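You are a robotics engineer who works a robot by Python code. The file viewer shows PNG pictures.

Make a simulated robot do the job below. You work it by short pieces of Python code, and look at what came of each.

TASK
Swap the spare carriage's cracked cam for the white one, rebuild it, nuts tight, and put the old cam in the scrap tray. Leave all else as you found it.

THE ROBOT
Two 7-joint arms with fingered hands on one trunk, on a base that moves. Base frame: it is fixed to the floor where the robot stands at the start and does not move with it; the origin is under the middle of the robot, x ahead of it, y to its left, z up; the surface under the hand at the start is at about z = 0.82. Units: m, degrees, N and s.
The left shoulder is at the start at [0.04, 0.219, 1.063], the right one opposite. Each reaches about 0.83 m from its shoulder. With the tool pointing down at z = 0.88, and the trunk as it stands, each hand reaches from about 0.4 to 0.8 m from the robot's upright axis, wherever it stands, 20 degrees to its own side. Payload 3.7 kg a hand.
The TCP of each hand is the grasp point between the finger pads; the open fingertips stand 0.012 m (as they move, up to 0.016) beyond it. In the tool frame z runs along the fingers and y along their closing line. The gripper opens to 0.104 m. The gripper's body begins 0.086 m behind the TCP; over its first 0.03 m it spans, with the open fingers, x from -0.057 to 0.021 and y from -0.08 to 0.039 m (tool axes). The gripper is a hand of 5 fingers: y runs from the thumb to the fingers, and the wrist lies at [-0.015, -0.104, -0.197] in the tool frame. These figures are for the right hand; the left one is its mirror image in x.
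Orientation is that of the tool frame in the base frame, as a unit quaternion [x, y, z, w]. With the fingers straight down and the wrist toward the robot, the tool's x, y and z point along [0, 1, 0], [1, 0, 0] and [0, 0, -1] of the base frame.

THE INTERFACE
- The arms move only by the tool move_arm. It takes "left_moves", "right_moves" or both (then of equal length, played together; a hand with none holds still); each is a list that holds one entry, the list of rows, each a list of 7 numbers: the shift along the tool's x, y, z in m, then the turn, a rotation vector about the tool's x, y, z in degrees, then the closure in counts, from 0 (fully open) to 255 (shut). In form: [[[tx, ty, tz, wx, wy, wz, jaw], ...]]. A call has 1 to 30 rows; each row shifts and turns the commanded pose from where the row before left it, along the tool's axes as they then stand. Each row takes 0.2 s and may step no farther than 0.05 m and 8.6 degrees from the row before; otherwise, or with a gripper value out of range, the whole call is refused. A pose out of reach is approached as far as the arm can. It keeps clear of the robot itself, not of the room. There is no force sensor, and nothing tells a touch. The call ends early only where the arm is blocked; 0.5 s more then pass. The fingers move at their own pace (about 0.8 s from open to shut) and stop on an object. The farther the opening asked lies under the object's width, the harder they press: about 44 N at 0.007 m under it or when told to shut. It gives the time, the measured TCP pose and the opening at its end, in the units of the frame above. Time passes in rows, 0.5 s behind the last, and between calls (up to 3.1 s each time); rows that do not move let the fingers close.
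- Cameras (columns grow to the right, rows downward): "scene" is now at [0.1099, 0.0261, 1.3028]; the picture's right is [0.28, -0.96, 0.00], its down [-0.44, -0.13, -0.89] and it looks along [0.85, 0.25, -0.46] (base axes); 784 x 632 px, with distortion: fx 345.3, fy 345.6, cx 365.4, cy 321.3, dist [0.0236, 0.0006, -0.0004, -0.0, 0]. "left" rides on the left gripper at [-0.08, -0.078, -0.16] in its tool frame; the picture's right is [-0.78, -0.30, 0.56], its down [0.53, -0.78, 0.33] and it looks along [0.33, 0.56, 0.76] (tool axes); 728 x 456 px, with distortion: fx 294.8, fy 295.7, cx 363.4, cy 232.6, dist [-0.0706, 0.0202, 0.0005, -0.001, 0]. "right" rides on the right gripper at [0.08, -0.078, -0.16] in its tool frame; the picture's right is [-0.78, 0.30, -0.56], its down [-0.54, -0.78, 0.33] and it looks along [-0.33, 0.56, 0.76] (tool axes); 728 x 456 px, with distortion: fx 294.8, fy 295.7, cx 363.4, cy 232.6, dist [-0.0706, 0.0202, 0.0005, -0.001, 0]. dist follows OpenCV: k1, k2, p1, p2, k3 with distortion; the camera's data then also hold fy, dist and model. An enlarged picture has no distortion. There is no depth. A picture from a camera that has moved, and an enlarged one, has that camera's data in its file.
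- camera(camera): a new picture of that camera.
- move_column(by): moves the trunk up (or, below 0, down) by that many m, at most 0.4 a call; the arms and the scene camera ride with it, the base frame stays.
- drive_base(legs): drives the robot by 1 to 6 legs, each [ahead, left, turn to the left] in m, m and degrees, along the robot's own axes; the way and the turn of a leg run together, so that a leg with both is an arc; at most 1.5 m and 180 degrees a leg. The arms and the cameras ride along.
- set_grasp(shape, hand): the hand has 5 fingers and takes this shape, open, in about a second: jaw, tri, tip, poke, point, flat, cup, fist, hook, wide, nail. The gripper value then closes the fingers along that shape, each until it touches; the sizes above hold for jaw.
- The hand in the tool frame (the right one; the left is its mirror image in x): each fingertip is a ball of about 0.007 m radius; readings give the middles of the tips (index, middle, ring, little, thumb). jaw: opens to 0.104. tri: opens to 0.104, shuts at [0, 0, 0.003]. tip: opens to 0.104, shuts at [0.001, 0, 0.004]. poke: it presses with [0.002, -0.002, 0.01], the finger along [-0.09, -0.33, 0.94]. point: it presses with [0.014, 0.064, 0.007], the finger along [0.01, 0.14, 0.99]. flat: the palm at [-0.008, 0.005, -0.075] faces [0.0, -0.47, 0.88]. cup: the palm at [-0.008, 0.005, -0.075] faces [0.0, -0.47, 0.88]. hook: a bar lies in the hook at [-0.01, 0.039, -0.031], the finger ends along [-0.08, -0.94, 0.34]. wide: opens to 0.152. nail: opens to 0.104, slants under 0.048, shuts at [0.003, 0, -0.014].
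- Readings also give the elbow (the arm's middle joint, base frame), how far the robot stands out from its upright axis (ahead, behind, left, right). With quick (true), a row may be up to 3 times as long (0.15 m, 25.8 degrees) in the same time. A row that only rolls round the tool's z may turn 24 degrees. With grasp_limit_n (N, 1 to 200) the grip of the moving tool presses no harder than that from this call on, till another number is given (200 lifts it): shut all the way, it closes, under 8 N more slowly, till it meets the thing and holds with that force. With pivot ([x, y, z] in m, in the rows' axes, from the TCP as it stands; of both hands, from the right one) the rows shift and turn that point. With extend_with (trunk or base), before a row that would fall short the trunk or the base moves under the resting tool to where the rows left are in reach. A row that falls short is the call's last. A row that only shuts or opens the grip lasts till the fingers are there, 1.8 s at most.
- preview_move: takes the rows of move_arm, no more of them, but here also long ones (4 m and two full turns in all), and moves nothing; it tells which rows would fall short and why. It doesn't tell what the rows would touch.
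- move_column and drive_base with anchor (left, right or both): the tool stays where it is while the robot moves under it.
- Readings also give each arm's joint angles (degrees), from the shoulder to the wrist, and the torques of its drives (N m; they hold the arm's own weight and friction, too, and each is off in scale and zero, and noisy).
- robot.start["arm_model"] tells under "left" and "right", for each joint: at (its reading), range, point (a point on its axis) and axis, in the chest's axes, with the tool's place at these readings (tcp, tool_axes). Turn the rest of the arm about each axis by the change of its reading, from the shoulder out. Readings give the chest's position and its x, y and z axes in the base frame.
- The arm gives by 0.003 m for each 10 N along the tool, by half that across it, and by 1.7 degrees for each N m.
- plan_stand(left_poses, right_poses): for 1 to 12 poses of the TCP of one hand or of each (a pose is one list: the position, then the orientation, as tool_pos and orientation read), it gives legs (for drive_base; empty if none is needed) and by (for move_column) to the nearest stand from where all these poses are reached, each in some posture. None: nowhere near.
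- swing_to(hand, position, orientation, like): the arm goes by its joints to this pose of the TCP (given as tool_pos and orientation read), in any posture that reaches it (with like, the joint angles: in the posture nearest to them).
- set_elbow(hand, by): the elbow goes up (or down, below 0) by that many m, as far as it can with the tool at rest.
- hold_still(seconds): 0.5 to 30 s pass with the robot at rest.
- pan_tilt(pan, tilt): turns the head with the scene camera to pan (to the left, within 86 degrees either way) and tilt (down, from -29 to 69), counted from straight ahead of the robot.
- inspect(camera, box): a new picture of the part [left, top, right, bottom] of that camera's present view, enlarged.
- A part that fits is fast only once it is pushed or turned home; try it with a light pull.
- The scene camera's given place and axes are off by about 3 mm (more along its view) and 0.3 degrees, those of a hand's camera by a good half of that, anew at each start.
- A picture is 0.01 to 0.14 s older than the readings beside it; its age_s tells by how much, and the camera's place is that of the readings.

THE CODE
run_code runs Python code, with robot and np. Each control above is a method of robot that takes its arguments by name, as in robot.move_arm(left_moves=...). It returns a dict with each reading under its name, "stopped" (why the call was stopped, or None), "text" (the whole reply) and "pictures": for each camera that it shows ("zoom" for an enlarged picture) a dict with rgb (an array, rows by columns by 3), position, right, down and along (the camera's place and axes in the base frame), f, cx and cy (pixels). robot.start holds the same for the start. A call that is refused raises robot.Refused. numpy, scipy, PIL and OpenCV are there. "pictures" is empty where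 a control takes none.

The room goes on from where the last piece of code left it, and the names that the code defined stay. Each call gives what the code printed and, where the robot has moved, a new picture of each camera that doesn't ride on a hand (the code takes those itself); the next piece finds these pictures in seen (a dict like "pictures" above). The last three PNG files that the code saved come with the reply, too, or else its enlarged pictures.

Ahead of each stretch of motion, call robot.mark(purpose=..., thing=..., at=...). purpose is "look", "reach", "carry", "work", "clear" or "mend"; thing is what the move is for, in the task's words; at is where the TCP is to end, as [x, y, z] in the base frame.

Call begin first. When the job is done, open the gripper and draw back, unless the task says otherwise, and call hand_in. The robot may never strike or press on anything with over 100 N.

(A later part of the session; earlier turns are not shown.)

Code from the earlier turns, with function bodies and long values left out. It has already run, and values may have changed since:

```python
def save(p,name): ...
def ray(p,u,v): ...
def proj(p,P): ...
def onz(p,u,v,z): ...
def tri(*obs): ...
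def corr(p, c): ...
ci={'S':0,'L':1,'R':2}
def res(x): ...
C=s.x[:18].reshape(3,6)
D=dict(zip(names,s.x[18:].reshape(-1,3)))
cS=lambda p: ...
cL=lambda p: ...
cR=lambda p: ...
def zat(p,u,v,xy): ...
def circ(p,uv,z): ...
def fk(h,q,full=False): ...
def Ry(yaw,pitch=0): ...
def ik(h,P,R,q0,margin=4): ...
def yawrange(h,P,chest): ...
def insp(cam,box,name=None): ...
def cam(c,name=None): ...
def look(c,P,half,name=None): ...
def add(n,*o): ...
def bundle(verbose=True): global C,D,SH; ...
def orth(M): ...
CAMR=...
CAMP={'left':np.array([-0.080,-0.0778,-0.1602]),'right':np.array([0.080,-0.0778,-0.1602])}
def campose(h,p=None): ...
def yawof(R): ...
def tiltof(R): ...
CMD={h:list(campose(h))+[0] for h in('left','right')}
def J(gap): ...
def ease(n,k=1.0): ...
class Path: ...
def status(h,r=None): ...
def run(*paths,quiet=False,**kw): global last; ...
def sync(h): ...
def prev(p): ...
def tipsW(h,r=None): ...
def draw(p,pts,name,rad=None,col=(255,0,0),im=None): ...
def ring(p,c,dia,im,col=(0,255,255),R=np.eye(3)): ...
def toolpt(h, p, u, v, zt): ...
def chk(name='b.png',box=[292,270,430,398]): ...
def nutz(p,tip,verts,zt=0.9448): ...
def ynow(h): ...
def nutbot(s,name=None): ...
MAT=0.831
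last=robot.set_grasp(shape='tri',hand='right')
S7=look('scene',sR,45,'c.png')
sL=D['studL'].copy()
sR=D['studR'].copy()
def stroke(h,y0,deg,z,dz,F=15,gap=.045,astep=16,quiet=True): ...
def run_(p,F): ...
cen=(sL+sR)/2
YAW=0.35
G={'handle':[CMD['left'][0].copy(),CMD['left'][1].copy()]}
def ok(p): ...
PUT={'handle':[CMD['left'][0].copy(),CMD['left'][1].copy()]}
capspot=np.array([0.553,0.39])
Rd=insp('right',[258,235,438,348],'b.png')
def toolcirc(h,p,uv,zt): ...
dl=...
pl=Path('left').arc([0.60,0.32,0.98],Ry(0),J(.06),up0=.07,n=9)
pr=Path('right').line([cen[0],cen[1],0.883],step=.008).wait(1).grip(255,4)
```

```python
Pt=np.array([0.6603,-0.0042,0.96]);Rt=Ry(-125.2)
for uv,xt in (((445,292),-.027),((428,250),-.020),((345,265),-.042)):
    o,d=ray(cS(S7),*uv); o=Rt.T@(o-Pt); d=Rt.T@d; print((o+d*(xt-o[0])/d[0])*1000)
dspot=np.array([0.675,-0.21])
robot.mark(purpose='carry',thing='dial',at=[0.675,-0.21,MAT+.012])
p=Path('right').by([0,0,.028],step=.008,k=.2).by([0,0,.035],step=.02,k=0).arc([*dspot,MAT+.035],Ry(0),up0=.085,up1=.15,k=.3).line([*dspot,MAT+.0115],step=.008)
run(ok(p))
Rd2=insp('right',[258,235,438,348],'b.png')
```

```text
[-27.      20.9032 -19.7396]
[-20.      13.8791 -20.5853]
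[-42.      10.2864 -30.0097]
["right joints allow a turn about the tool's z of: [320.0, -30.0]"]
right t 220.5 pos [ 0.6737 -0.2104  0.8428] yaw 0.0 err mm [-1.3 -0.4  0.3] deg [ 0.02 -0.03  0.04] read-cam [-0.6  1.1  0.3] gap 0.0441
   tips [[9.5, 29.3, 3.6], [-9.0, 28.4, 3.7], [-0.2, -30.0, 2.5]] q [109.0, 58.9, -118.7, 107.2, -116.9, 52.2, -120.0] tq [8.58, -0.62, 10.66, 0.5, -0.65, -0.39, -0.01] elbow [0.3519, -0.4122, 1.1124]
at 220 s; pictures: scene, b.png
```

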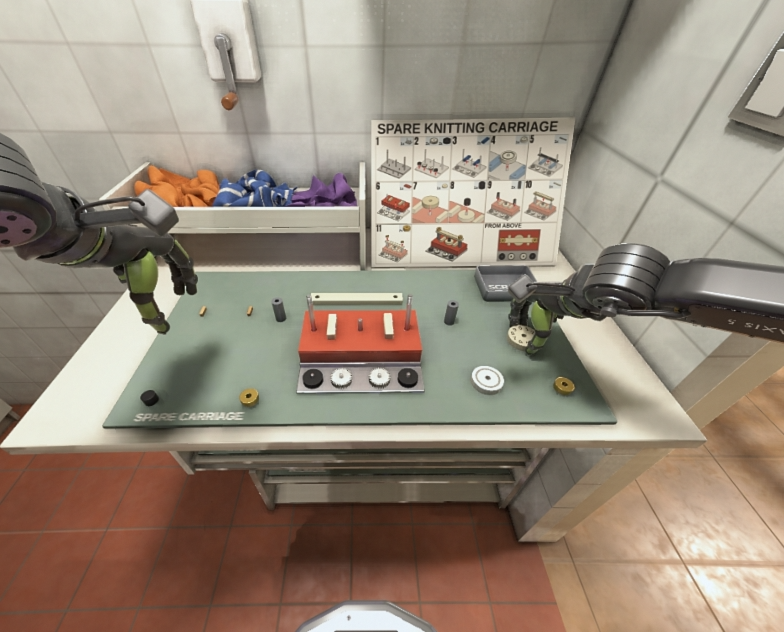

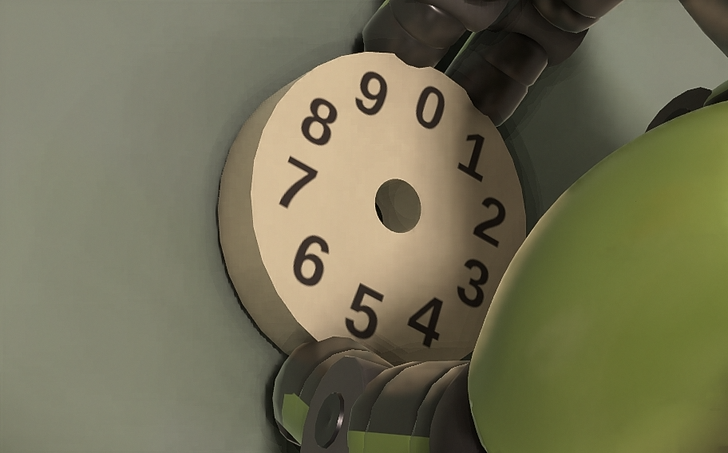

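```python
print(last['left_fingertips'],last['right_fingertips'])
run(Path('right').grip(J(.066)),quiet=True)
PUT['dial']=[CMD['right'][0].copy(),CMD['right'][1].copy()]
Rd3=insp('right',[258,235,438,348],'b.png')
cov=np.array([(D['covFL'][0]+D['covBR'][0])/2,(D['covFL'][1]+D['covBR'][1])/2]); print(cov,cen,D['covFL'],D['covFR'],D['covBR'])
robot.mark(purpose='reach',thing='red cover',at=[float(cov[0]),float(cov[1]),0.865])
pr=Path('right').arc([0.60,-0.19,0.97],Ry(15),J(.066),up0=.07,n=9)
pl=Path('left').arc([cov[0],cen[1],0.945],Ry(YAW),0,up1=.08,k=.2).line([cov[0],cen[1],0.895],step=.015)
run(ok(pl),pr)
Lv=insp('left',[250,150,620,400],'a.png')
```

```text
[[-0.0096, 0.037, 0.004], [0.0089, 0.0367, 0.0039], [0.0251, -0.0064, -0.0547], [0.0362, -0.0075, -0.0612], [0.0003, -0.0374, 0.0033]] [[0.0095, 0.0293, 0.0036], [-0.009, 0.0284, 0.0037], [-0.0247, -0.0044, -0.0654], [-0.037, -0.0043, -0.0702], [-0.0002, -0.03, 0.0025]]
["right joints allow a turn about the tool's z of: [320.0, -30.0]"]
[0.6636 0.0756] [0.6628 0.0758 0.9445] [0.6155 0.1733 0.8703] [ 0.6159 -0.0225  0.8704] [ 0.7117 -0.0221  0.8705]
["left joints allow a turn about the tool's z of: [150.0, -110.0]", "right joints allow a turn about the tool's z of: [330.0, -20.0]"]
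left t 225.8 pos [0.6621 0.075  0.8939] yaw 0.4 err mm [-1.4 -0.9 -1.1] deg [-0.17  0.24  0.06] read-cam [2.6 2.6 0.8] gap 0.1039
   tips [[-9.2, 58.9, 3.8], [9.1, 59.6, 4.3], [0.1, -58.6, 2.2]] q [111.6, 16.8, -110.7, 99.5, 70.2, -68.7, 89.7] tq [16.68, 0.38, 5.12, -2.95, -0.61, 0.02, -0.08] elbow [0.4718, 0.3624, 1.1717]
right t 225.8 pos [ 0.6011 -0.1899  0.9699] yaw 14.9 err mm [ 1.1  0.1 -0.1] deg [ 0.19 -0.19 -0.11] read-cam [-1.6 -1.2 -0. ] gap 0.0662
   tips [[8.8, 40.0, 4.8], [-8.5, 40.3, 4.0], [-0.7, -41.1, 3.1]] q [125.3, 68.3, -110.3, 118.7, -94.7, 64.7, -142.1] tq [5.74, -3.07, 9.76, -0.34, -0.35, -0.63, 0.04] elbow [0.2934, -0.4378, 1.1339]
at 226 s; pictures: scene, b.png, a.png
```

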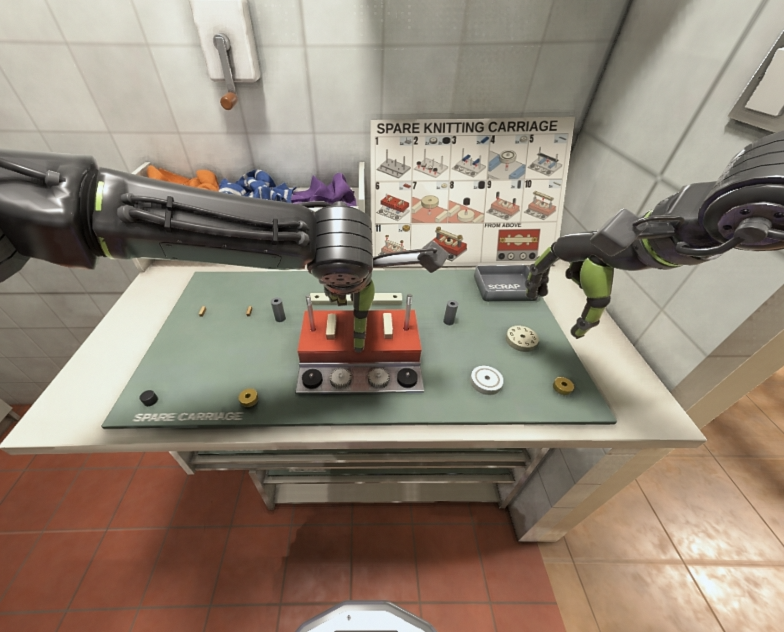

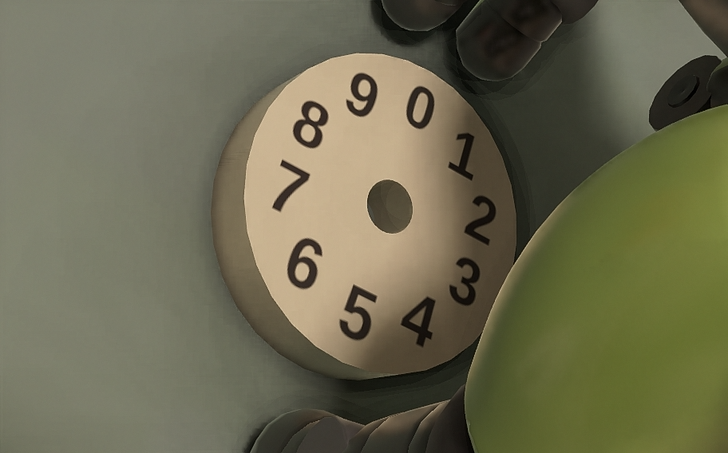

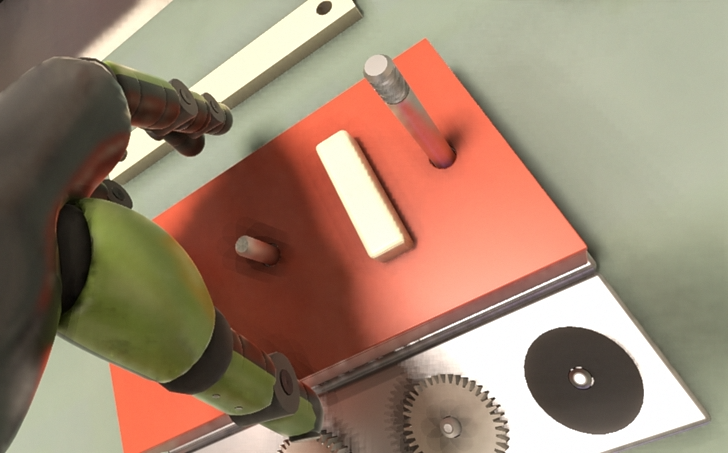

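```python
for uv in [(425,39),(155,218),(588,250),(320,371)]: print(toolpt('left',Lv,*uv,.0245)*1000)
print('stud',toolpt('left',Lv,376,65,-.0495)*1000)
Sv=insp('scene',[292,270,430,398],'b.png')
```

```text
[-97.4301  48.004   24.5   ]
[53.4864 48.8064 24.5   ]
[-97.3869 -48.7394  24.5   ]
[ -1.1532 -48.0152  24.5   ]
stud [-77.9607  -0.2883 -49.5   ]
at 226 s; pictures: b.png
```

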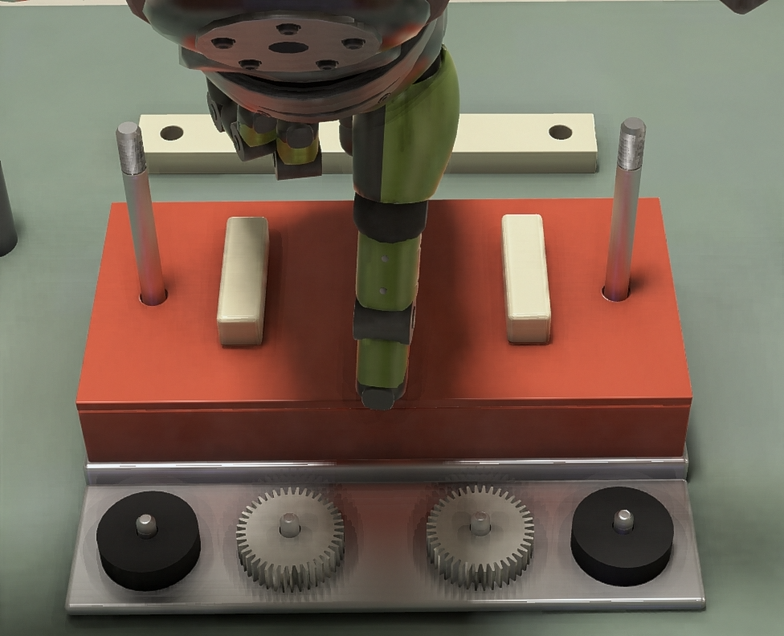

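```python
run(Path('left').line([cov[0]-.0002,cen[1]+.0003,0.865],Ry(0.1),step=.008).wait(1).grip(255),grasp_limit_n=20)
G['cover']=[CMD['left'][0].copy(),CMD['left'][1].copy()]
Lv0=insp('left',[250,150,620,400],'a.png')
robot.mark(purpose='carry',thing='red cover',at=[0.63,0.325,MAT+.025])
run(Path('left').by([0,0,.03],step=.006))
Lv1=insp('left',[250,150,620,400],'b.png'); Sv=insp('scene',[292,270,430,398],'c.png')
```

```text
["left joints allow a turn about the tool's z of: [150.0, -120.0]"]
left t 228.2 pos [0.6629 0.0748 0.8652] yaw -0.1 err mm [-0.5 -1.3  0.2] deg [-0.09  0.29 -0.21] read-cam [0.3 3.  0.5] gap 0.0903
   tips [[-9.0, 52.2, 3.3], [9.5, 52.8, 4.0], [-0.1, -54.3, 3.2]] q [108.4, 16.6, -112.2, 99.9, 66.2, -67.3, 91.7] tq [17.33, 0.62, 5.21, -2.47, -0.66, -0.1, -0.05] elbow [0.4767, 0.3611, 1.155]
["left joints allow a turn about the tool's z of: [150.0, -110.0]"]
left t 229.9 pos [0.6617 0.0756 0.8964] yaw -0.1 err mm [-1.6 -0.6  1.4] deg [-0.02  0.22 -0.15] read-cam [ 1.3  0.8 -1.4] gap 0.0904
   tips [[-7.9, 52.3, 4.1], [9.5, 52.8, 4.0], [-0.8, -53.3, 2.9]] q [111.9, 17.0, -110.7, 99.6, 70.5, -68.5, 89.0] tq [17.51, 0.93, 5.66, -3.38, -0.7, 0.01, -0.09] elbow [0.4701, 0.3648, 1.1711]
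at 230 s; pictures: scene, a.png, b.png, c.png
```

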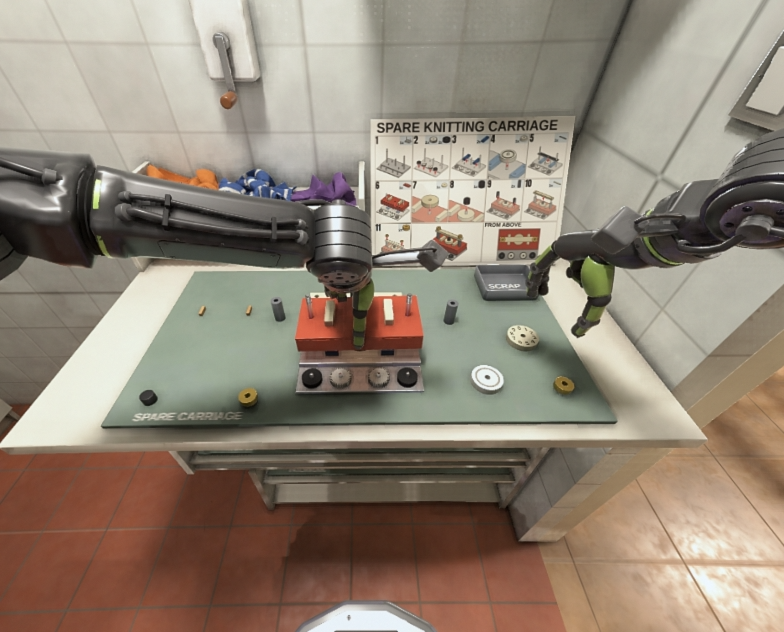

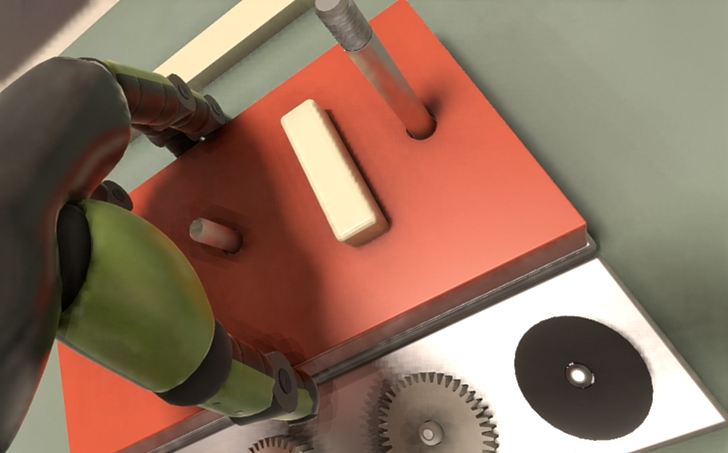

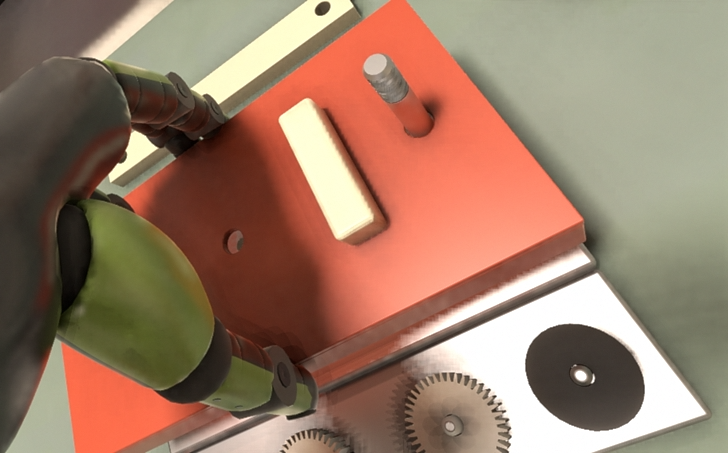

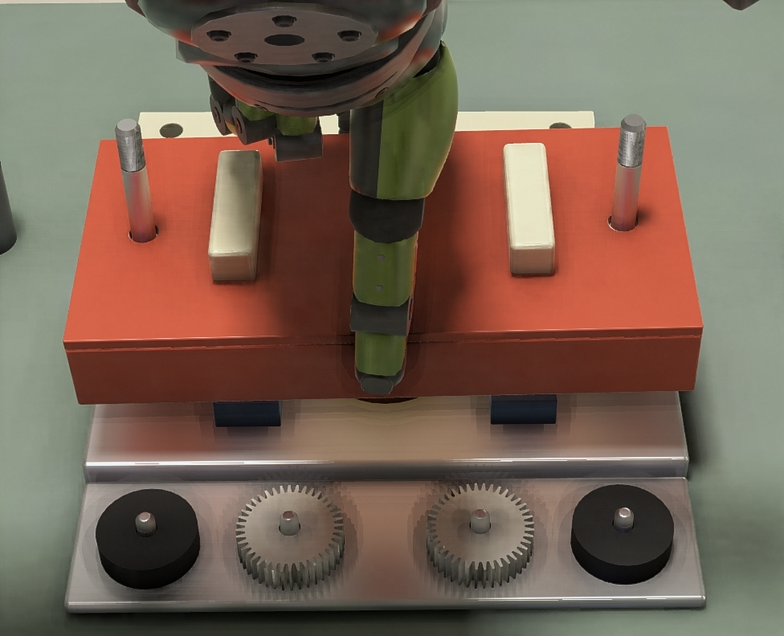

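```python
run(Path('left').by([0,0,.09],step=.009))
Lv2=insp('left',[250,150,620,400],'b.png'); Sv2=insp('scene',[282,215,440,398],'c.png')
```

```text
["left joints allow a turn about the tool's z of: [140.0, -100.0]"]
left t 233.0 pos [0.6634 0.0752 0.9857] yaw 0.0 err mm [-0.  -0.9  0.7] deg [-0.1   0.29 -0.09] read-cam [-0.5  1.7 -0.2] gap 0.0908
   tips [[-7.9, 52.3, 4.1], [9.5, 52.8, 4.0], [0.7, -53.0, 2.9]] q [119.3, 17.7, -104.3, 95.2, 81.1, -74.2, 79.8] tq [17.09, 0.81, 5.53, -4.15, -0.7, 0.12, -0.1] elbow [0.4535, 0.3667, 1.2126]
at 233 s; pictures: scene, b.png, c.png
```

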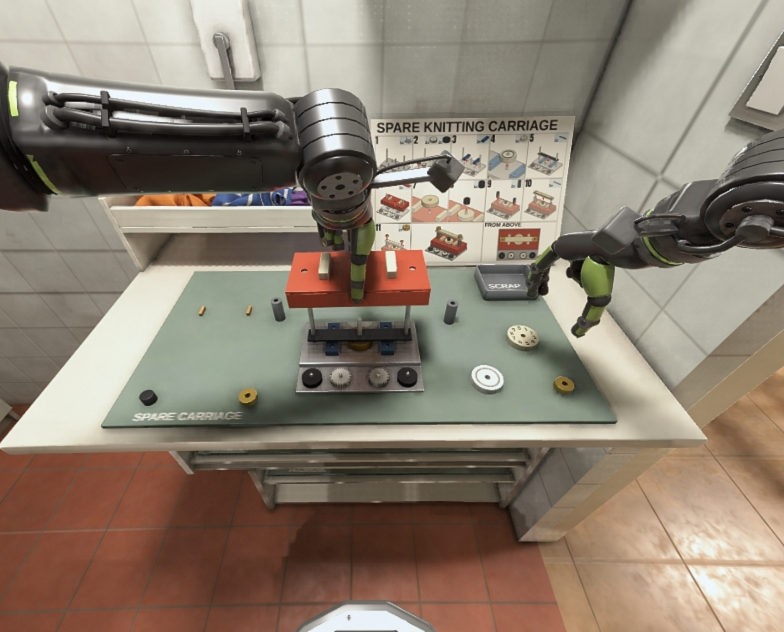

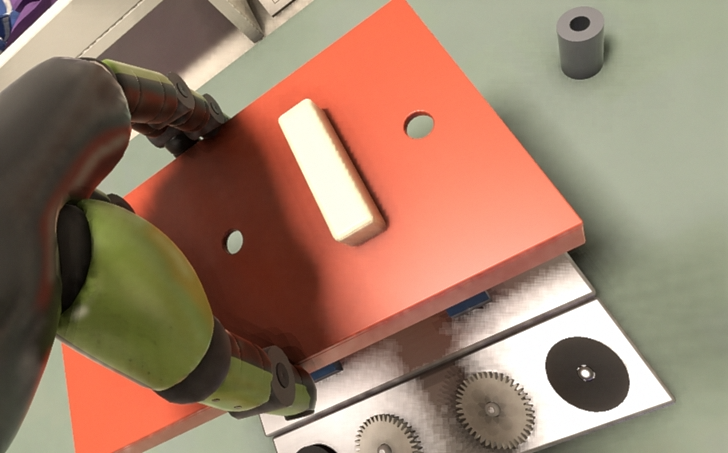

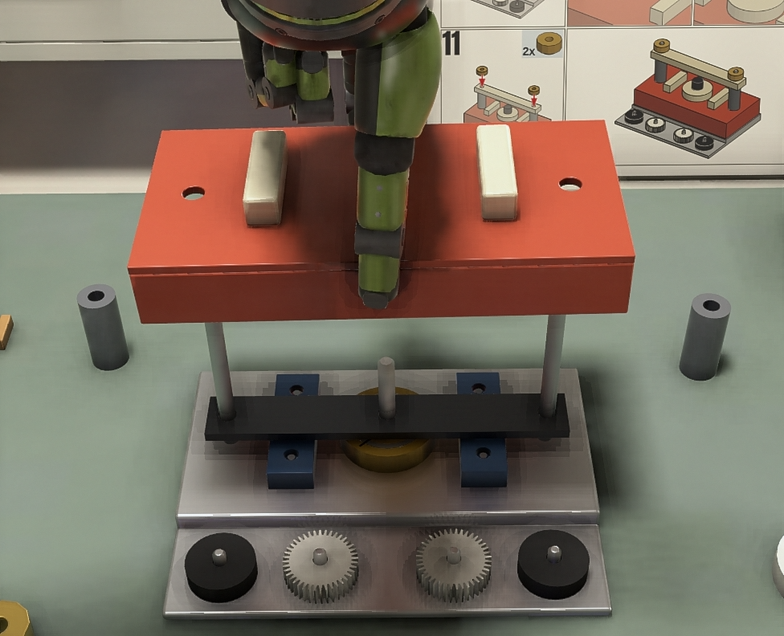

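```python
cvspot=np.array([0.632,0.322])
p=Path('left').line([0.645,0.235,0.988],step=.04,k=0).arc([*cvspot,MAT+.05],up1=.11,k=0,step=.03).line([*cvspot,MAT+.024],step=.007,k=.3)
# ease the first rows in
q=Path('left').line([0.661,0.09,0.986],n=1); q.p+=p.p[1:]
print([np.round(x[0],3).tolist() for x in q.p])
run(ok(q))
Lv3=insp('left',[250,150,620,400],'b.png')
Sx=insp('scene',[295,285,425,385],'c.png')
```

```text
[[0.663, 0.076, 0.985], [0.661, 0.09, 0.986], [0.659, 0.116, 0.986], [0.654, 0.156, 0.986], [0.65, 0.195, 0.987], [0.645, 0.235, 0.988], [0.642, 0.256, 0.974], [0.638, 0.28, 0.966], [0.635, 0.302, 0.954], [0.633, 0.315, 0.932], [0.632, 0.321, 0.907], [0.632, 0.322, 0.881], [0.632, 0.322, 0.877], [0.632, 0.322, 0.871], [0.632, 0.322, 0.865], [0.632, 0.322, 0.859], [0.632, 0.322, 0.855]]
["left joints allow a turn about the tool's z of: [210.0, -130.0]"]
left t 236.7 pos [0.6317 0.3223 0.8542] yaw -0.1 err mm [-0.3  0.3 -0.8] deg [-0.12  0.23 -0.25] read-cam [1.  1.5 0.3] gap 0.0908
   tips [[-7.9, 52.3, 4.1], [9.5, 52.8, 4.0], [0.7, -53.0, 2.9]] q [110.4, 61.3, -116.8, 117.9, 60.4, -59.0, 67.0] tq [13.18, -2.38, 5.94, -1.21, -0.63, 0.33, -0.04] elbow [0.3443, 0.5609, 1.1145]
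at 237 s; pictures: scene, b.png, c.png
```

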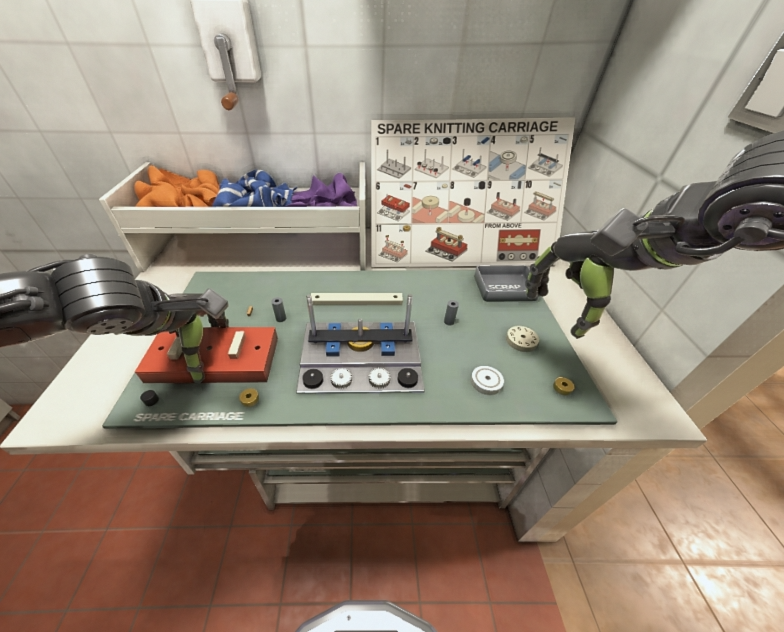

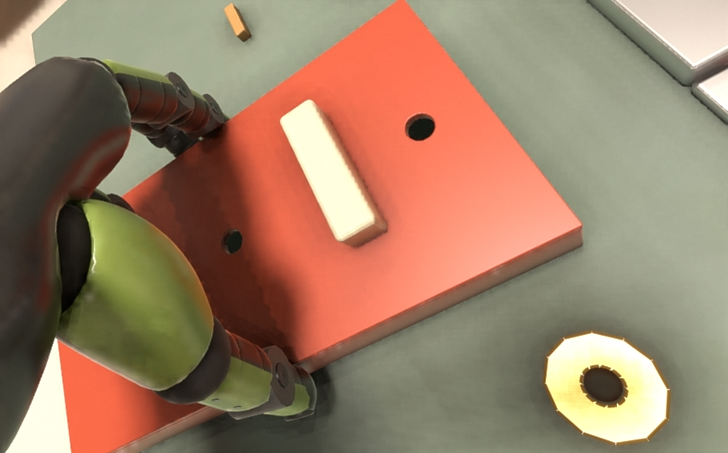

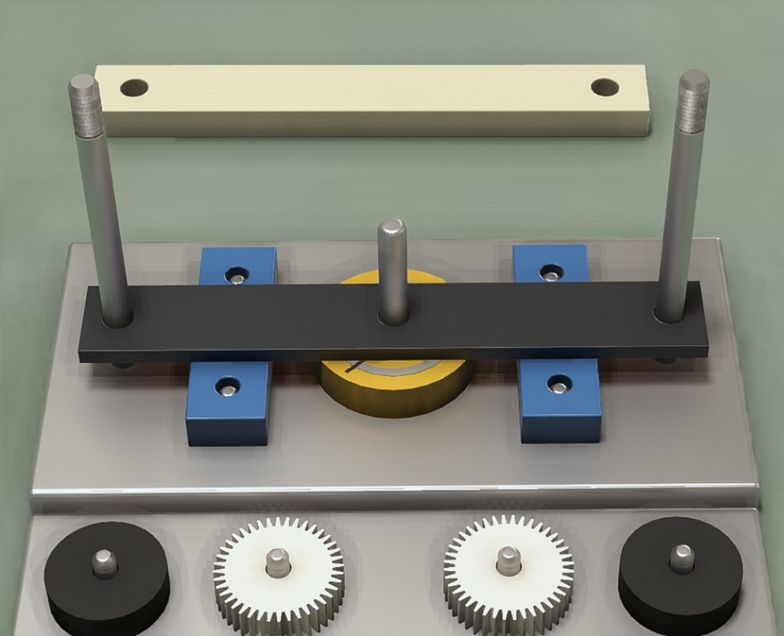

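```python
q=cS(Sx)
print('studs',proj(q,[sL,sR]))
print('spindle top',zat(q,392.5,225,cen[:2]))
print('strip top at holes',zat(q,118,317,sL[:2]),zat(q,669,312,sR[:2]),zat(q,393.5,314,cen[:2]))
for z in (.856,.857,.858):
    print(z,[onz(q,*uv,z).round(4).tolist() for uv in [(78,351),(88,286),(709,345),(699,281)]])
P=onz(q,78,351,.857); print('strip bottom',zat(q,80,362,P[:2]))
for z in (.851,.852): print('cam',z,circ(q,[(319,362),(340,380),(393,391),(440,382),(472,360),(345,281),(378,270),(420,271),(447,281)],z))
P=onz(q,393,391,.852); print('cam bottom',zat(q,393,418,P[:2]))
for z in (.850,.851,.852): print('block',z,[onz(q,*uv,z).round(4).tolist() for uv in [(187,419),(267,418),(202,247),(521,417),(601,416),(586,245)]])
P=onz(q,227,418,.851); print('block bottom',zat(q,228,445,P[:2]))
Sx2=insp('scene',[325,312,397,362],'a.png')
Rx=cam('right','b.png')
```

```text
studs [[ 83.4099  80.3879]
 [695.3634  75.4546]]
spindle top [0.6628 0.0758 0.8932]
strip top at holes [0.6622 0.1539 0.8584] [ 0.6634 -0.0022  0.8584] [0.6628 0.0759 0.8586]
0.856 [[0.6513, 0.1642, 0.856], [0.6771, 0.1643, 0.856], [0.6528, -0.0126, 0.856], [0.6783, -0.0123, 0.856]]
0.857 [[0.6504, 0.1639, 0.857], [0.6761, 0.1641, 0.857], [0.6519, -0.0124, 0.857], [0.6773, -0.0121, 0.857]]
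0.858 [[0.6494, 0.1637, 0.858], [0.6751, 0.1639, 0.858], [0.6509, -0.0123, 0.858], [0.6763, -0.012, 0.858]]
strip bottom [0.6504 0.1639 0.8525]
cam 0.851 (array([0.6644, 0.0757]), np.float64(0.04922080130108383))
cam 0.852 (array([0.6634, 0.0756]), np.float64(0.049106220002417135))
cam bottom [0.6395 0.0761 0.8408]
block 0.85 [[0.6312, 0.1325, 0.85], [0.6314, 0.1105, 0.85], [0.6995, 0.1335, 0.85], [0.6315, 0.0407, 0.85], [0.6318, 0.0187, 0.85], [0.6998, 0.0188, 0.85]]
block 0.851 [[0.6303, 0.1324, 0.851], [0.6306, 0.1104, 0.851], [0.6985, 0.1334, 0.851], [0.6306, 0.0408, 0.851], [0.6309, 0.0188, 0.851], [0.6988, 0.0189, 0.851]]
block 0.852 [[0.6294, 0.1322, 0.852], [0.6297, 0.1103, 0.852], [0.6975, 0.1332, 0.852], [0.6297, 0.0408, 0.852], [0.63, 0.0189, 0.852], [0.6978, 0.019, 0.852]]
block bottom [0.6305 0.1219 0.8398]
at 237 s; pictures: a.png, b.png
```

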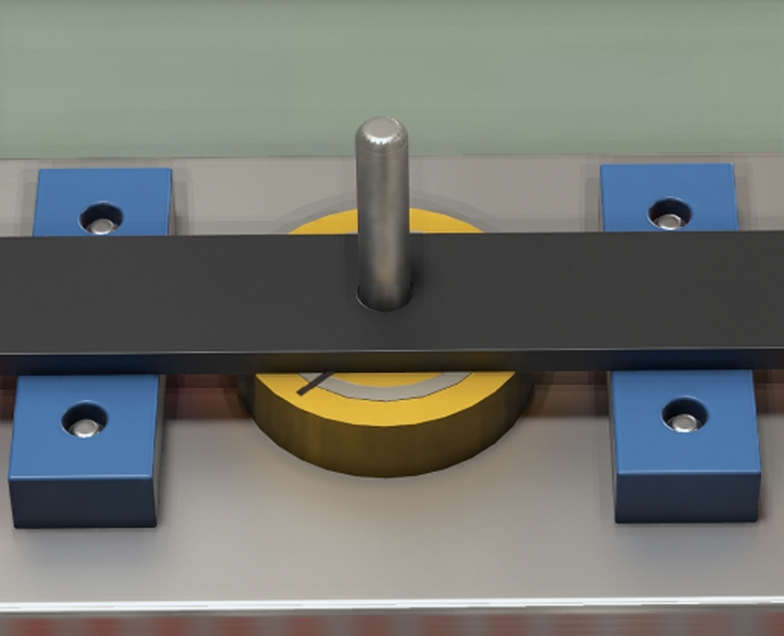

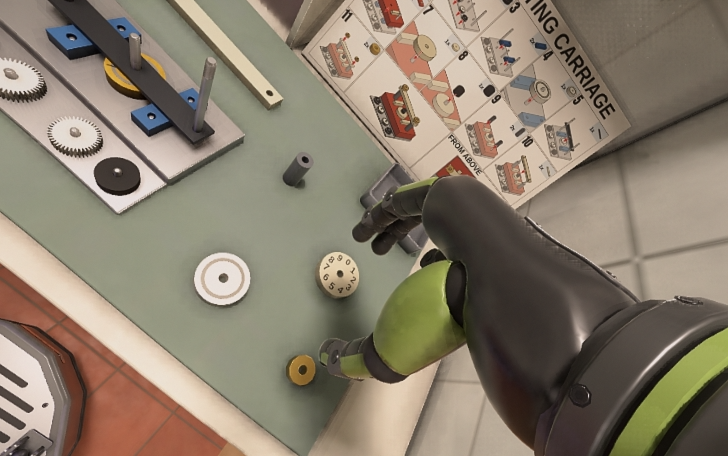

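```python
PUT['cover']=[CMD['left'][0].copy(),CMD['left'][1].copy()]
run(Path('left').grip(0),quiet=True)
Lv4=insp('left',[250,150,620,400],'b.png')
robot.mark(purpose='reach',thing='black strip',at=[float(cen[0]),float(cen[1]),0.861])
p=Path('left').by([0,0,.035],step=.015,k=.2).arc([cen[0],cen[1],0.945],Ry(0.1,1.7),J(.032),up0=.15,up1=.09,k=.2).line([cen[0],cen[1],0.880],step=.018)
run(ok(p))
Ls=insp('left',[250,150,620,400],'a.png'); Ls_=insp('left',[290,235,470,348],'c.png')
```

```text
["left joints allow a turn about the tool's z of: [210.0, -130.0]"]
["left joints allow a turn about the tool's z of: [160.0, -120.0]"]
left t 247.1 pos [0.6639 0.0757 0.8807] yaw -0.0 err mm [ 1.1 -0.1  0.7] deg [ 0.02  0.21 -0.14] read-cam [0.8 1.6 0.9] gap 0.031
   tips [[-8.9, 22.8, 4.2], [8.5, 23.1, 3.4], [0.2, -23.2, 3.1]] q [110.8, 16.7, -112.3, 101.0, 66.3, -67.8, 92.5] tq [16.75, 0.85, 5.04, -2.95, -0.56, 0.05, -0.1] elbow [0.4726, 0.3626, 1.1653]
at 247 s; pictures: scene, b.png, a.png, c.png
```

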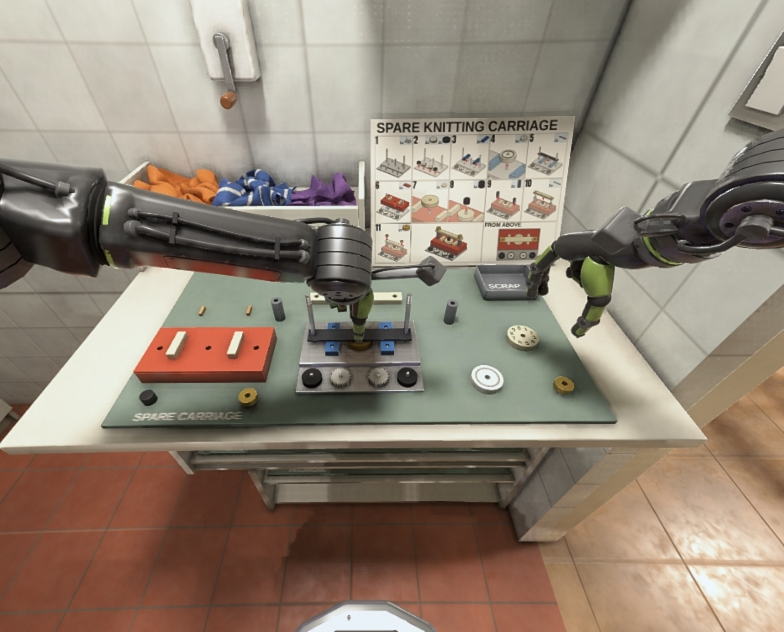

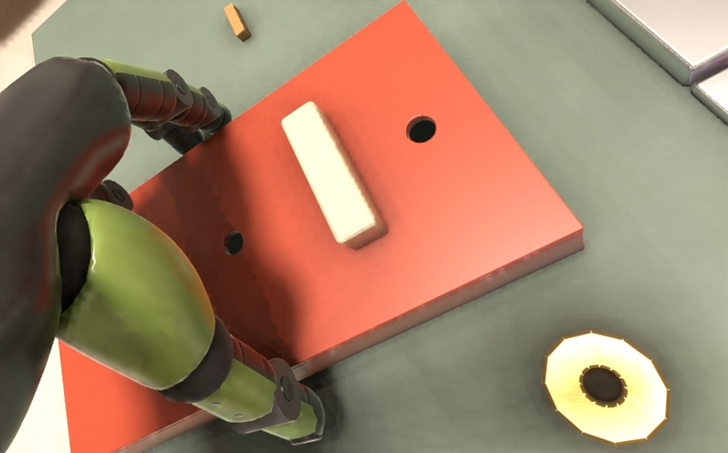

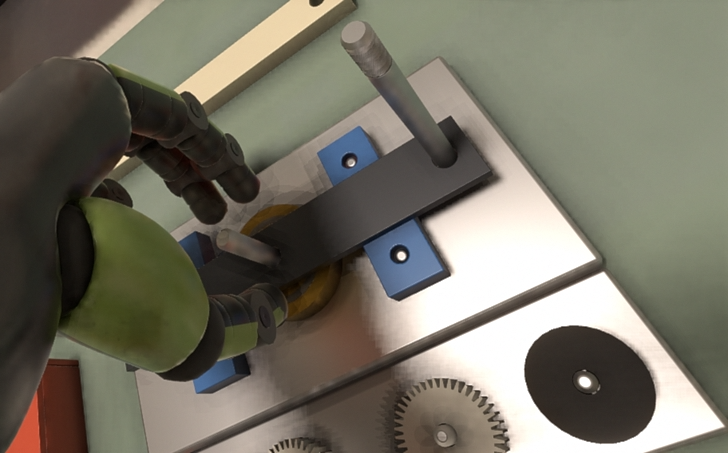

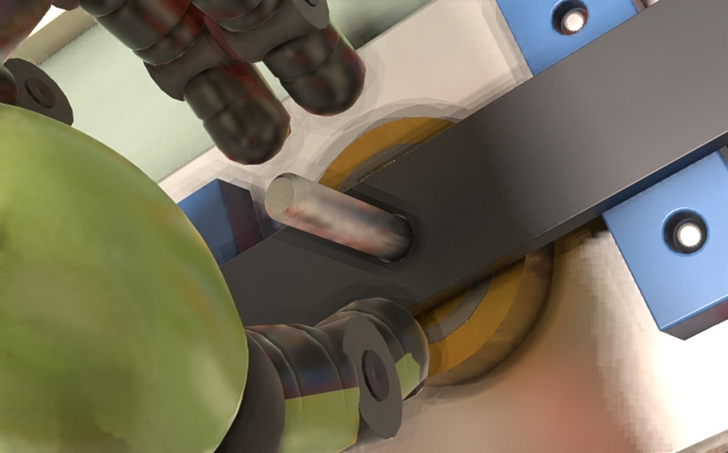

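```python
def cc(h,p,pose=None):
    # hand picture placed at the commanded pose, with the mount correction
    P,R=(pose or CMD[h])[:2]; Rc=R@CAMR[h]; q=dict(p); q['position']=P+R@CAMP[h]; q['right'],q['down'],q['along']=Rc.T
    return corr(q,C[ci[h[0].upper()]])
for nm,a,b in [('stripFR',(493,171),(709,345)),('stripBR',(451,116),(699,281)),('blkFL',(388,297),(521,417)),('blkFR',(446,270),(601,416)),('studR',(354,32),(694,75))]:
    print(nm,*tri((cc('left',Ls),*a),(cS(Sx),*b)),*tri((cL(Ls),*a),(cS(Sx),*b)))
print('spindle',*tri((cc('left',Ls_),280,194),(cS(Sx),392.5,225)))
for uv in [(233,259),(533,77),(700,145),(440,296)]: print(onz(cc('left',Ls_),*uv,.858))
```

```text
stripFR [ 0.6483 -0.0123  0.8606] [0.6, 0.6] [ 0.6499 -0.0125  0.8589] [0.5, 0.5]
stripBR [ 0.6743 -0.0119  0.8598] [0.4, 0.4] [ 0.6765 -0.0123  0.8577] [0.3, 0.3]
blkFL [0.6289 0.0405 0.8526] [0.4, 0.4] [0.6302 0.0407 0.8514] [0.1, 0.1]
blkFR [0.6284 0.0184 0.8533] [0.8, 0.8] [0.6297 0.0184 0.852 ] [0.6, 0.6]
studR [ 0.661 -0.002  0.946] [0.7, 0.7] [ 0.6647 -0.0023  0.9433] [0.4, 0.4]
spindle [0.6621 0.0755 0.8934] [0.4, 0.4]
[0.6746 0.109  0.858 ]
[0.6751 0.0392 0.858 ]
[0.6497 0.0199 0.858 ]
[0.6483 0.0706 0.858 ]
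at 247 s; pictures: none, as the robot has not moved
```

```python
run(Path('left').line([0.6622,cen[1],0.8608],step=.005).wait(1))
Ls0=insp('left',[290,235,470,348],'a.png')
run(Path('left').grip(255),grasp_limit_n=12)
G['strip']=[CMD['left'][0].copy(),CMD['left'][1].copy()]
Ls1=insp('left',[290,235,470,348],'b.png'); Ls1w=insp('left',[250,150,620,400])
robot.mark(purpose='carry',thing='black strip',at=[0.70,0.33,0.93])
run(Path('left').by([0,0,.016],step=.004,k=.3))
Ls2=insp('left',[290,235,470,348],'c.png'); Ls2w=insp('left',[250,150,620,400])
```

```text
["left joints allow a turn about the tool's z of: [160.0, -130.0]"]
left t 248.4 pos [0.6625 0.0756 0.8641] yaw 0.1 err mm [ 0.3 -0.2  3.3] deg [ 0.12  0.02 -0.02] read-cam [-0.5  0.4  0.2] gap 0.0314
   tips [[-8.9, 22.8, 4.2], [8.5, 23.1, 3.4], [0.2, -23.2, 3.1]] q [108.9, 16.2, -113.1, 101.3, 63.7, -67.5, 94.5] tq [15.02, -0.48, 4.15, -2.06, -0.31, 0.02, -0.04] elbow [0.4764, 0.3551, 1.158]
["left joints allow a turn about the tool's z of: [160.0, -130.0]"]
left t 249.1 pos [0.6613 0.075  0.8635] yaw 0.1 err mm [-0.9 -0.8  2.7] deg [ 0.08  0.12 -0.04] read-cam [-0.4  1.9  1. ] gap 0.0217
   tips [[-9.2, 21.0, 4.2], [9.2, 18.7, 4.3], [-0.6, -18.6, 4.0]] q [108.9, 16.2, -113.0, 101.3, 63.9, -67.5, 94.4] tq [14.89, 0.16, 3.85, -2.79, -0.42, -0.04, -0.12] elbow [0.4764, 0.3551, 1.158]
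["left joints allow a turn about the tool's z of: [160.0, -120.0]"]
left t 250.6 pos [0.6608 0.0745 0.8761] yaw 0.1 err mm [-1.4 -1.3 -0.7] deg [ 0.11  0.28 -0.02] read-cam [1.1 1.  1.6] gap 0.0185
   tips [[-7.7, 12.0, 1.8], [7.8, 16.6, 3.6], [-0.9, -9.9, 1.0]] q [110.8, 16.4, -112.8, 101.3, 66.1, -67.6, 93.3] tq [17.84, 0.59, 5.7, -3.97, -1.14, -0.02, -0.09] elbow [0.4729, 0.3619, 1.1638]
at 251 s; pictures: scene, a.png, b.png, c.png
```

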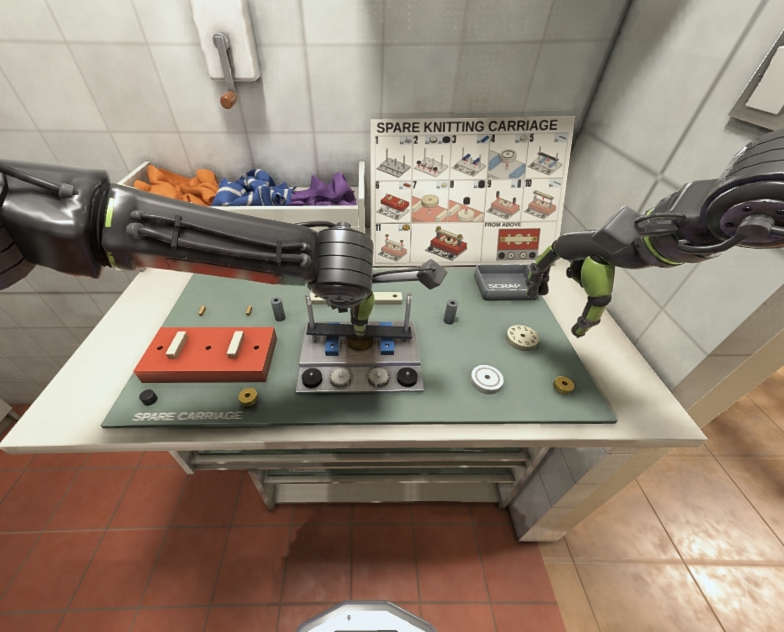

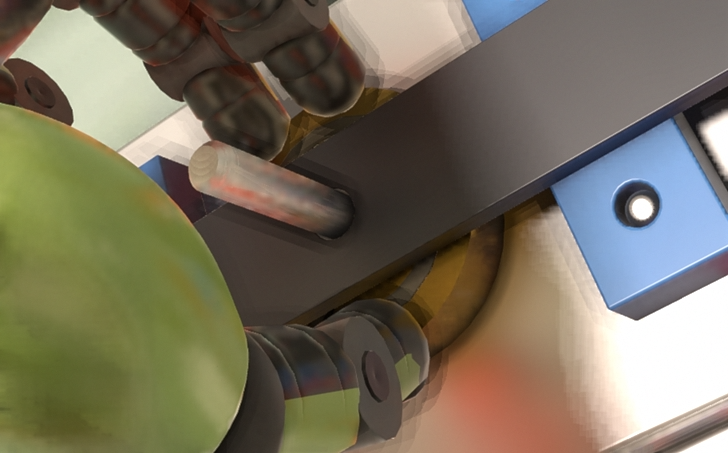

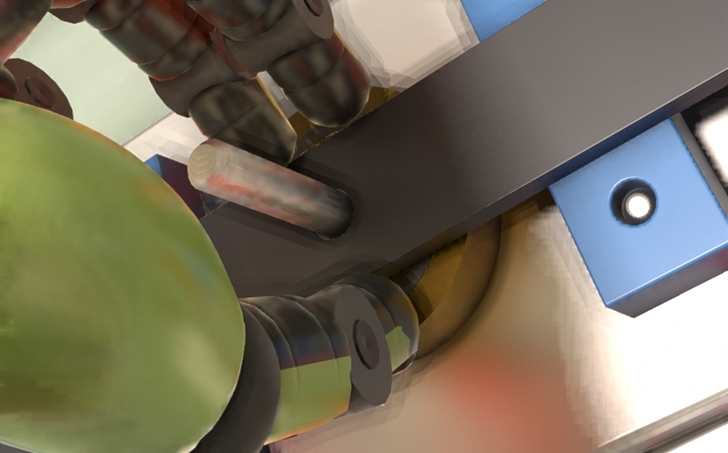

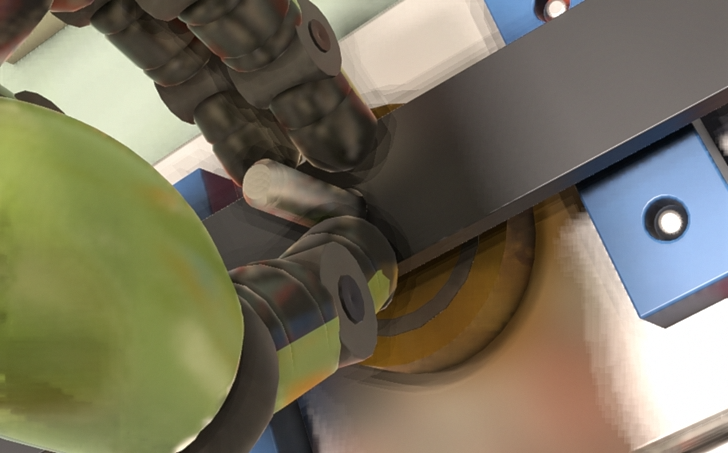

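```python
Sy=insp('scene',[295,285,425,385],'a.png'); save(Ls2w,'b.png'); Ry_=look('right',[cen[0],cen[1]-.03,.87],90,'c.png')
```

```text
at 251 s; pictures: a.png, b.png, c.png
```

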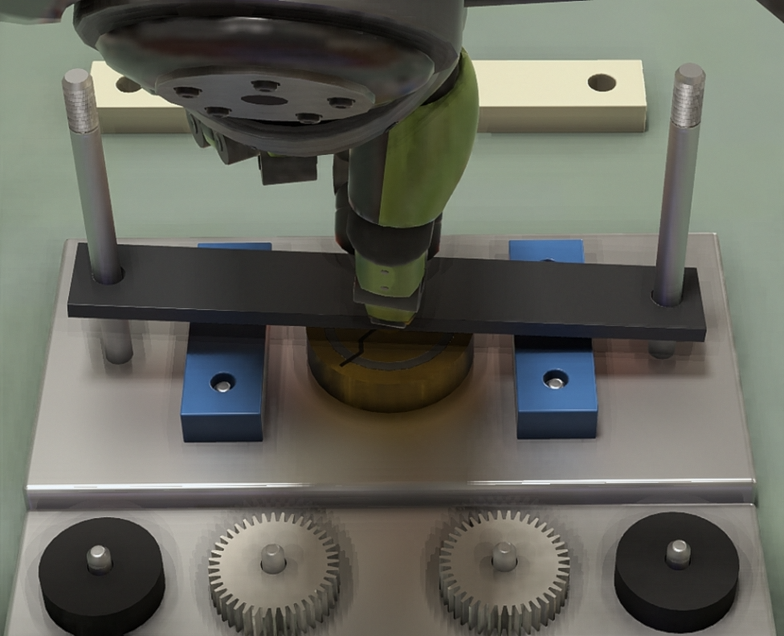

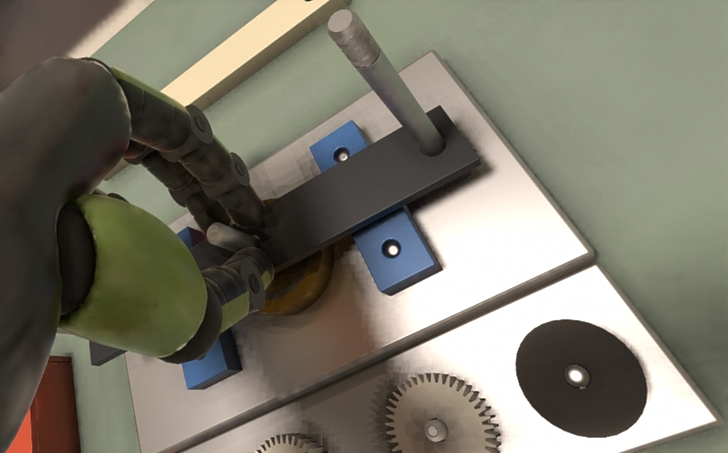

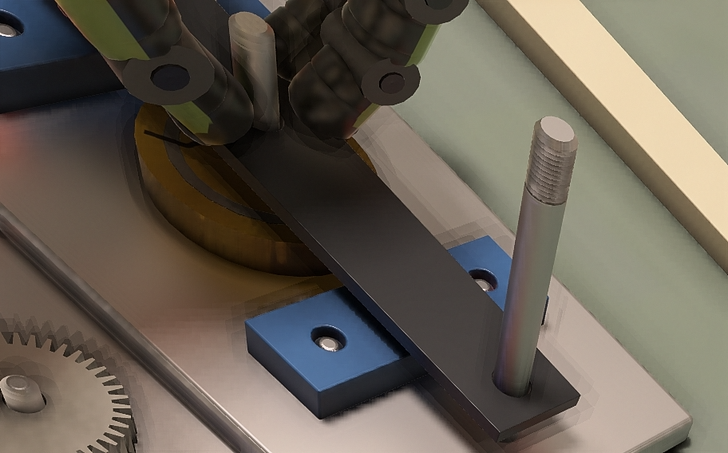

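```python
robot.mark(purpose='mend',thing='black strip',at=[0.6622,float(cen[1]),0.878])
run(Path('left').by([0,0,-.009],step=.004,k=.3).grip(J(.04),2).line([0.6622,cen[1],0.880],Ry(0.1),n=2),quiet=True)
last=robot.set_grasp(shape='nail',hand='left'); CMD['left'][2]=0
print(last['left_fingertips'],last['left_finger_gap'])
run(Path('left').grip(J(.033)))
print(last['left_fingertips'])
Ln=insp('left',[290,235,470,348],'a.png'); Rn=look('right',[cen[0],cen[1],.87],50,'b.png'); Sy=insp('scene',[295,285,425,385],'c.png')
```

```text
["left joints allow a turn about the tool's z of: [150.0, -120.0]"]
[[-0.0001, 0.0572, 0.0021], [0.0088, -0.0045, -0.0453], [0.0256, -0.0071, -0.0556], [0.0374, -0.0087, -0.062], [0.0, -0.059, 0.0017]] 0.0974
["left joints allow a turn about the tool's z of: [150.0, -120.0]"]
left t 256.2 pos [0.6624 0.0753 0.8803] yaw -0.1 err mm [ 0.2 -0.5  0.3] deg [-0.29 -0.1  -0.22] read-cam [-1.1  0.1  0.5] gap 0.0328
   tips [[-1.4, 23.1, -14.0], [9.5, -4.0, -48.1], [-1.1, -24.1, -14.7]] q [110.6, 16.8, -111.7, 100.2, 68.1, -67.7, 91.1] tq [16.44, 0.42, 4.94, -2.79, -0.62, -0.03, -0.08] elbow [0.4754, 0.3634, 1.166]
[[-0.0014, 0.0231, -0.014], [0.0095, -0.004, -0.0481], [0.0248, -0.0073, -0.0558], [0.0355, -0.0076, -0.062], [-0.0011, -0.0241, -0.0147]]
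at 256 s; pictures: scene, a.png, b.png, c.png
```

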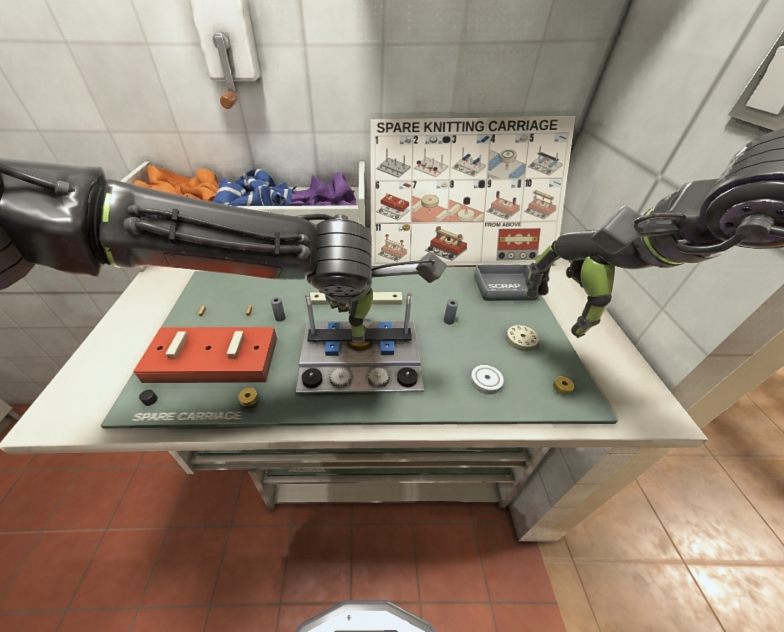

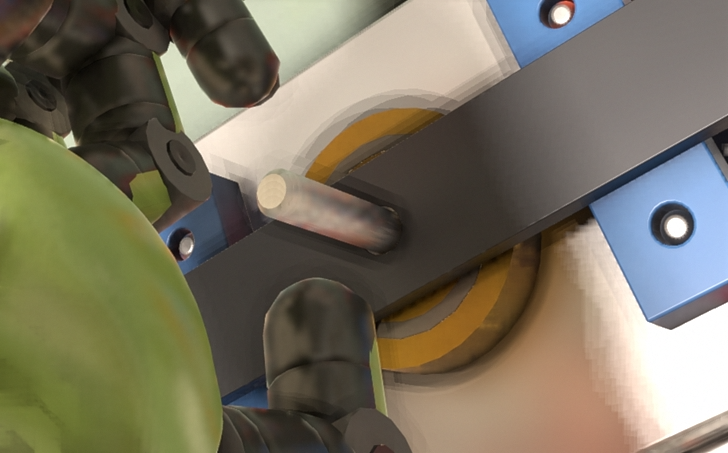

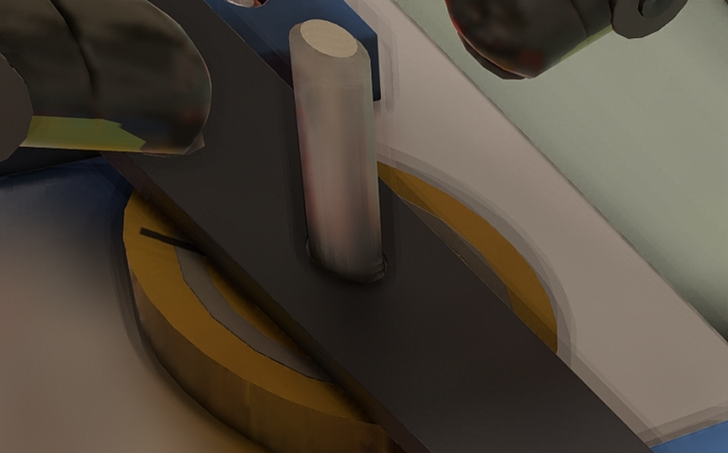

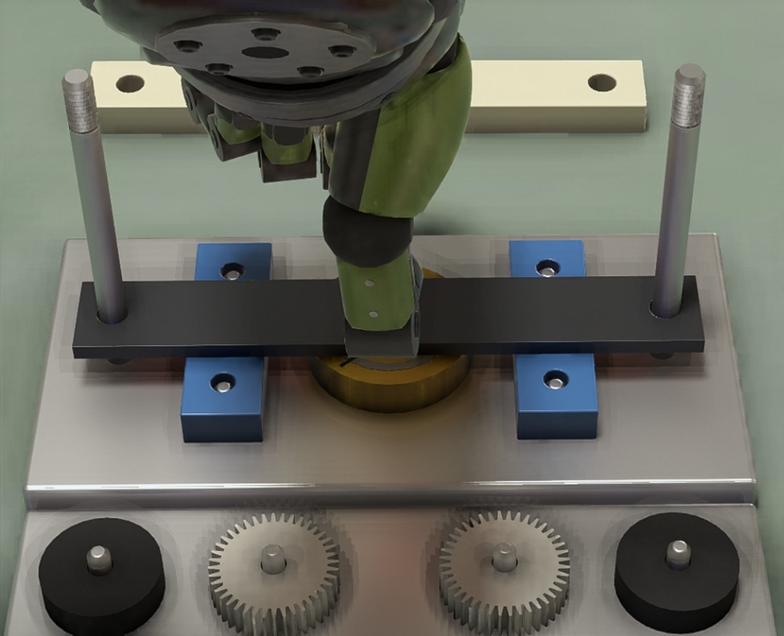

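```python
Rn2=insp('right',[40,0,200,100],'a.png'); Ln2=insp('left',[250,180,420,340],'b.png'); Sn2=look('scene',[cen[0],cen[1],.89],33,'c.png')
T=tipsW('left'); draw(cR(Rn2),T,'a.png',.007); draw(cL(Ln2),T,'b.png',.007); draw(cS(Sn2),T,'c.png',.007);
```

```text
at 256 s; pictures: a.png, b.png, c.png
```

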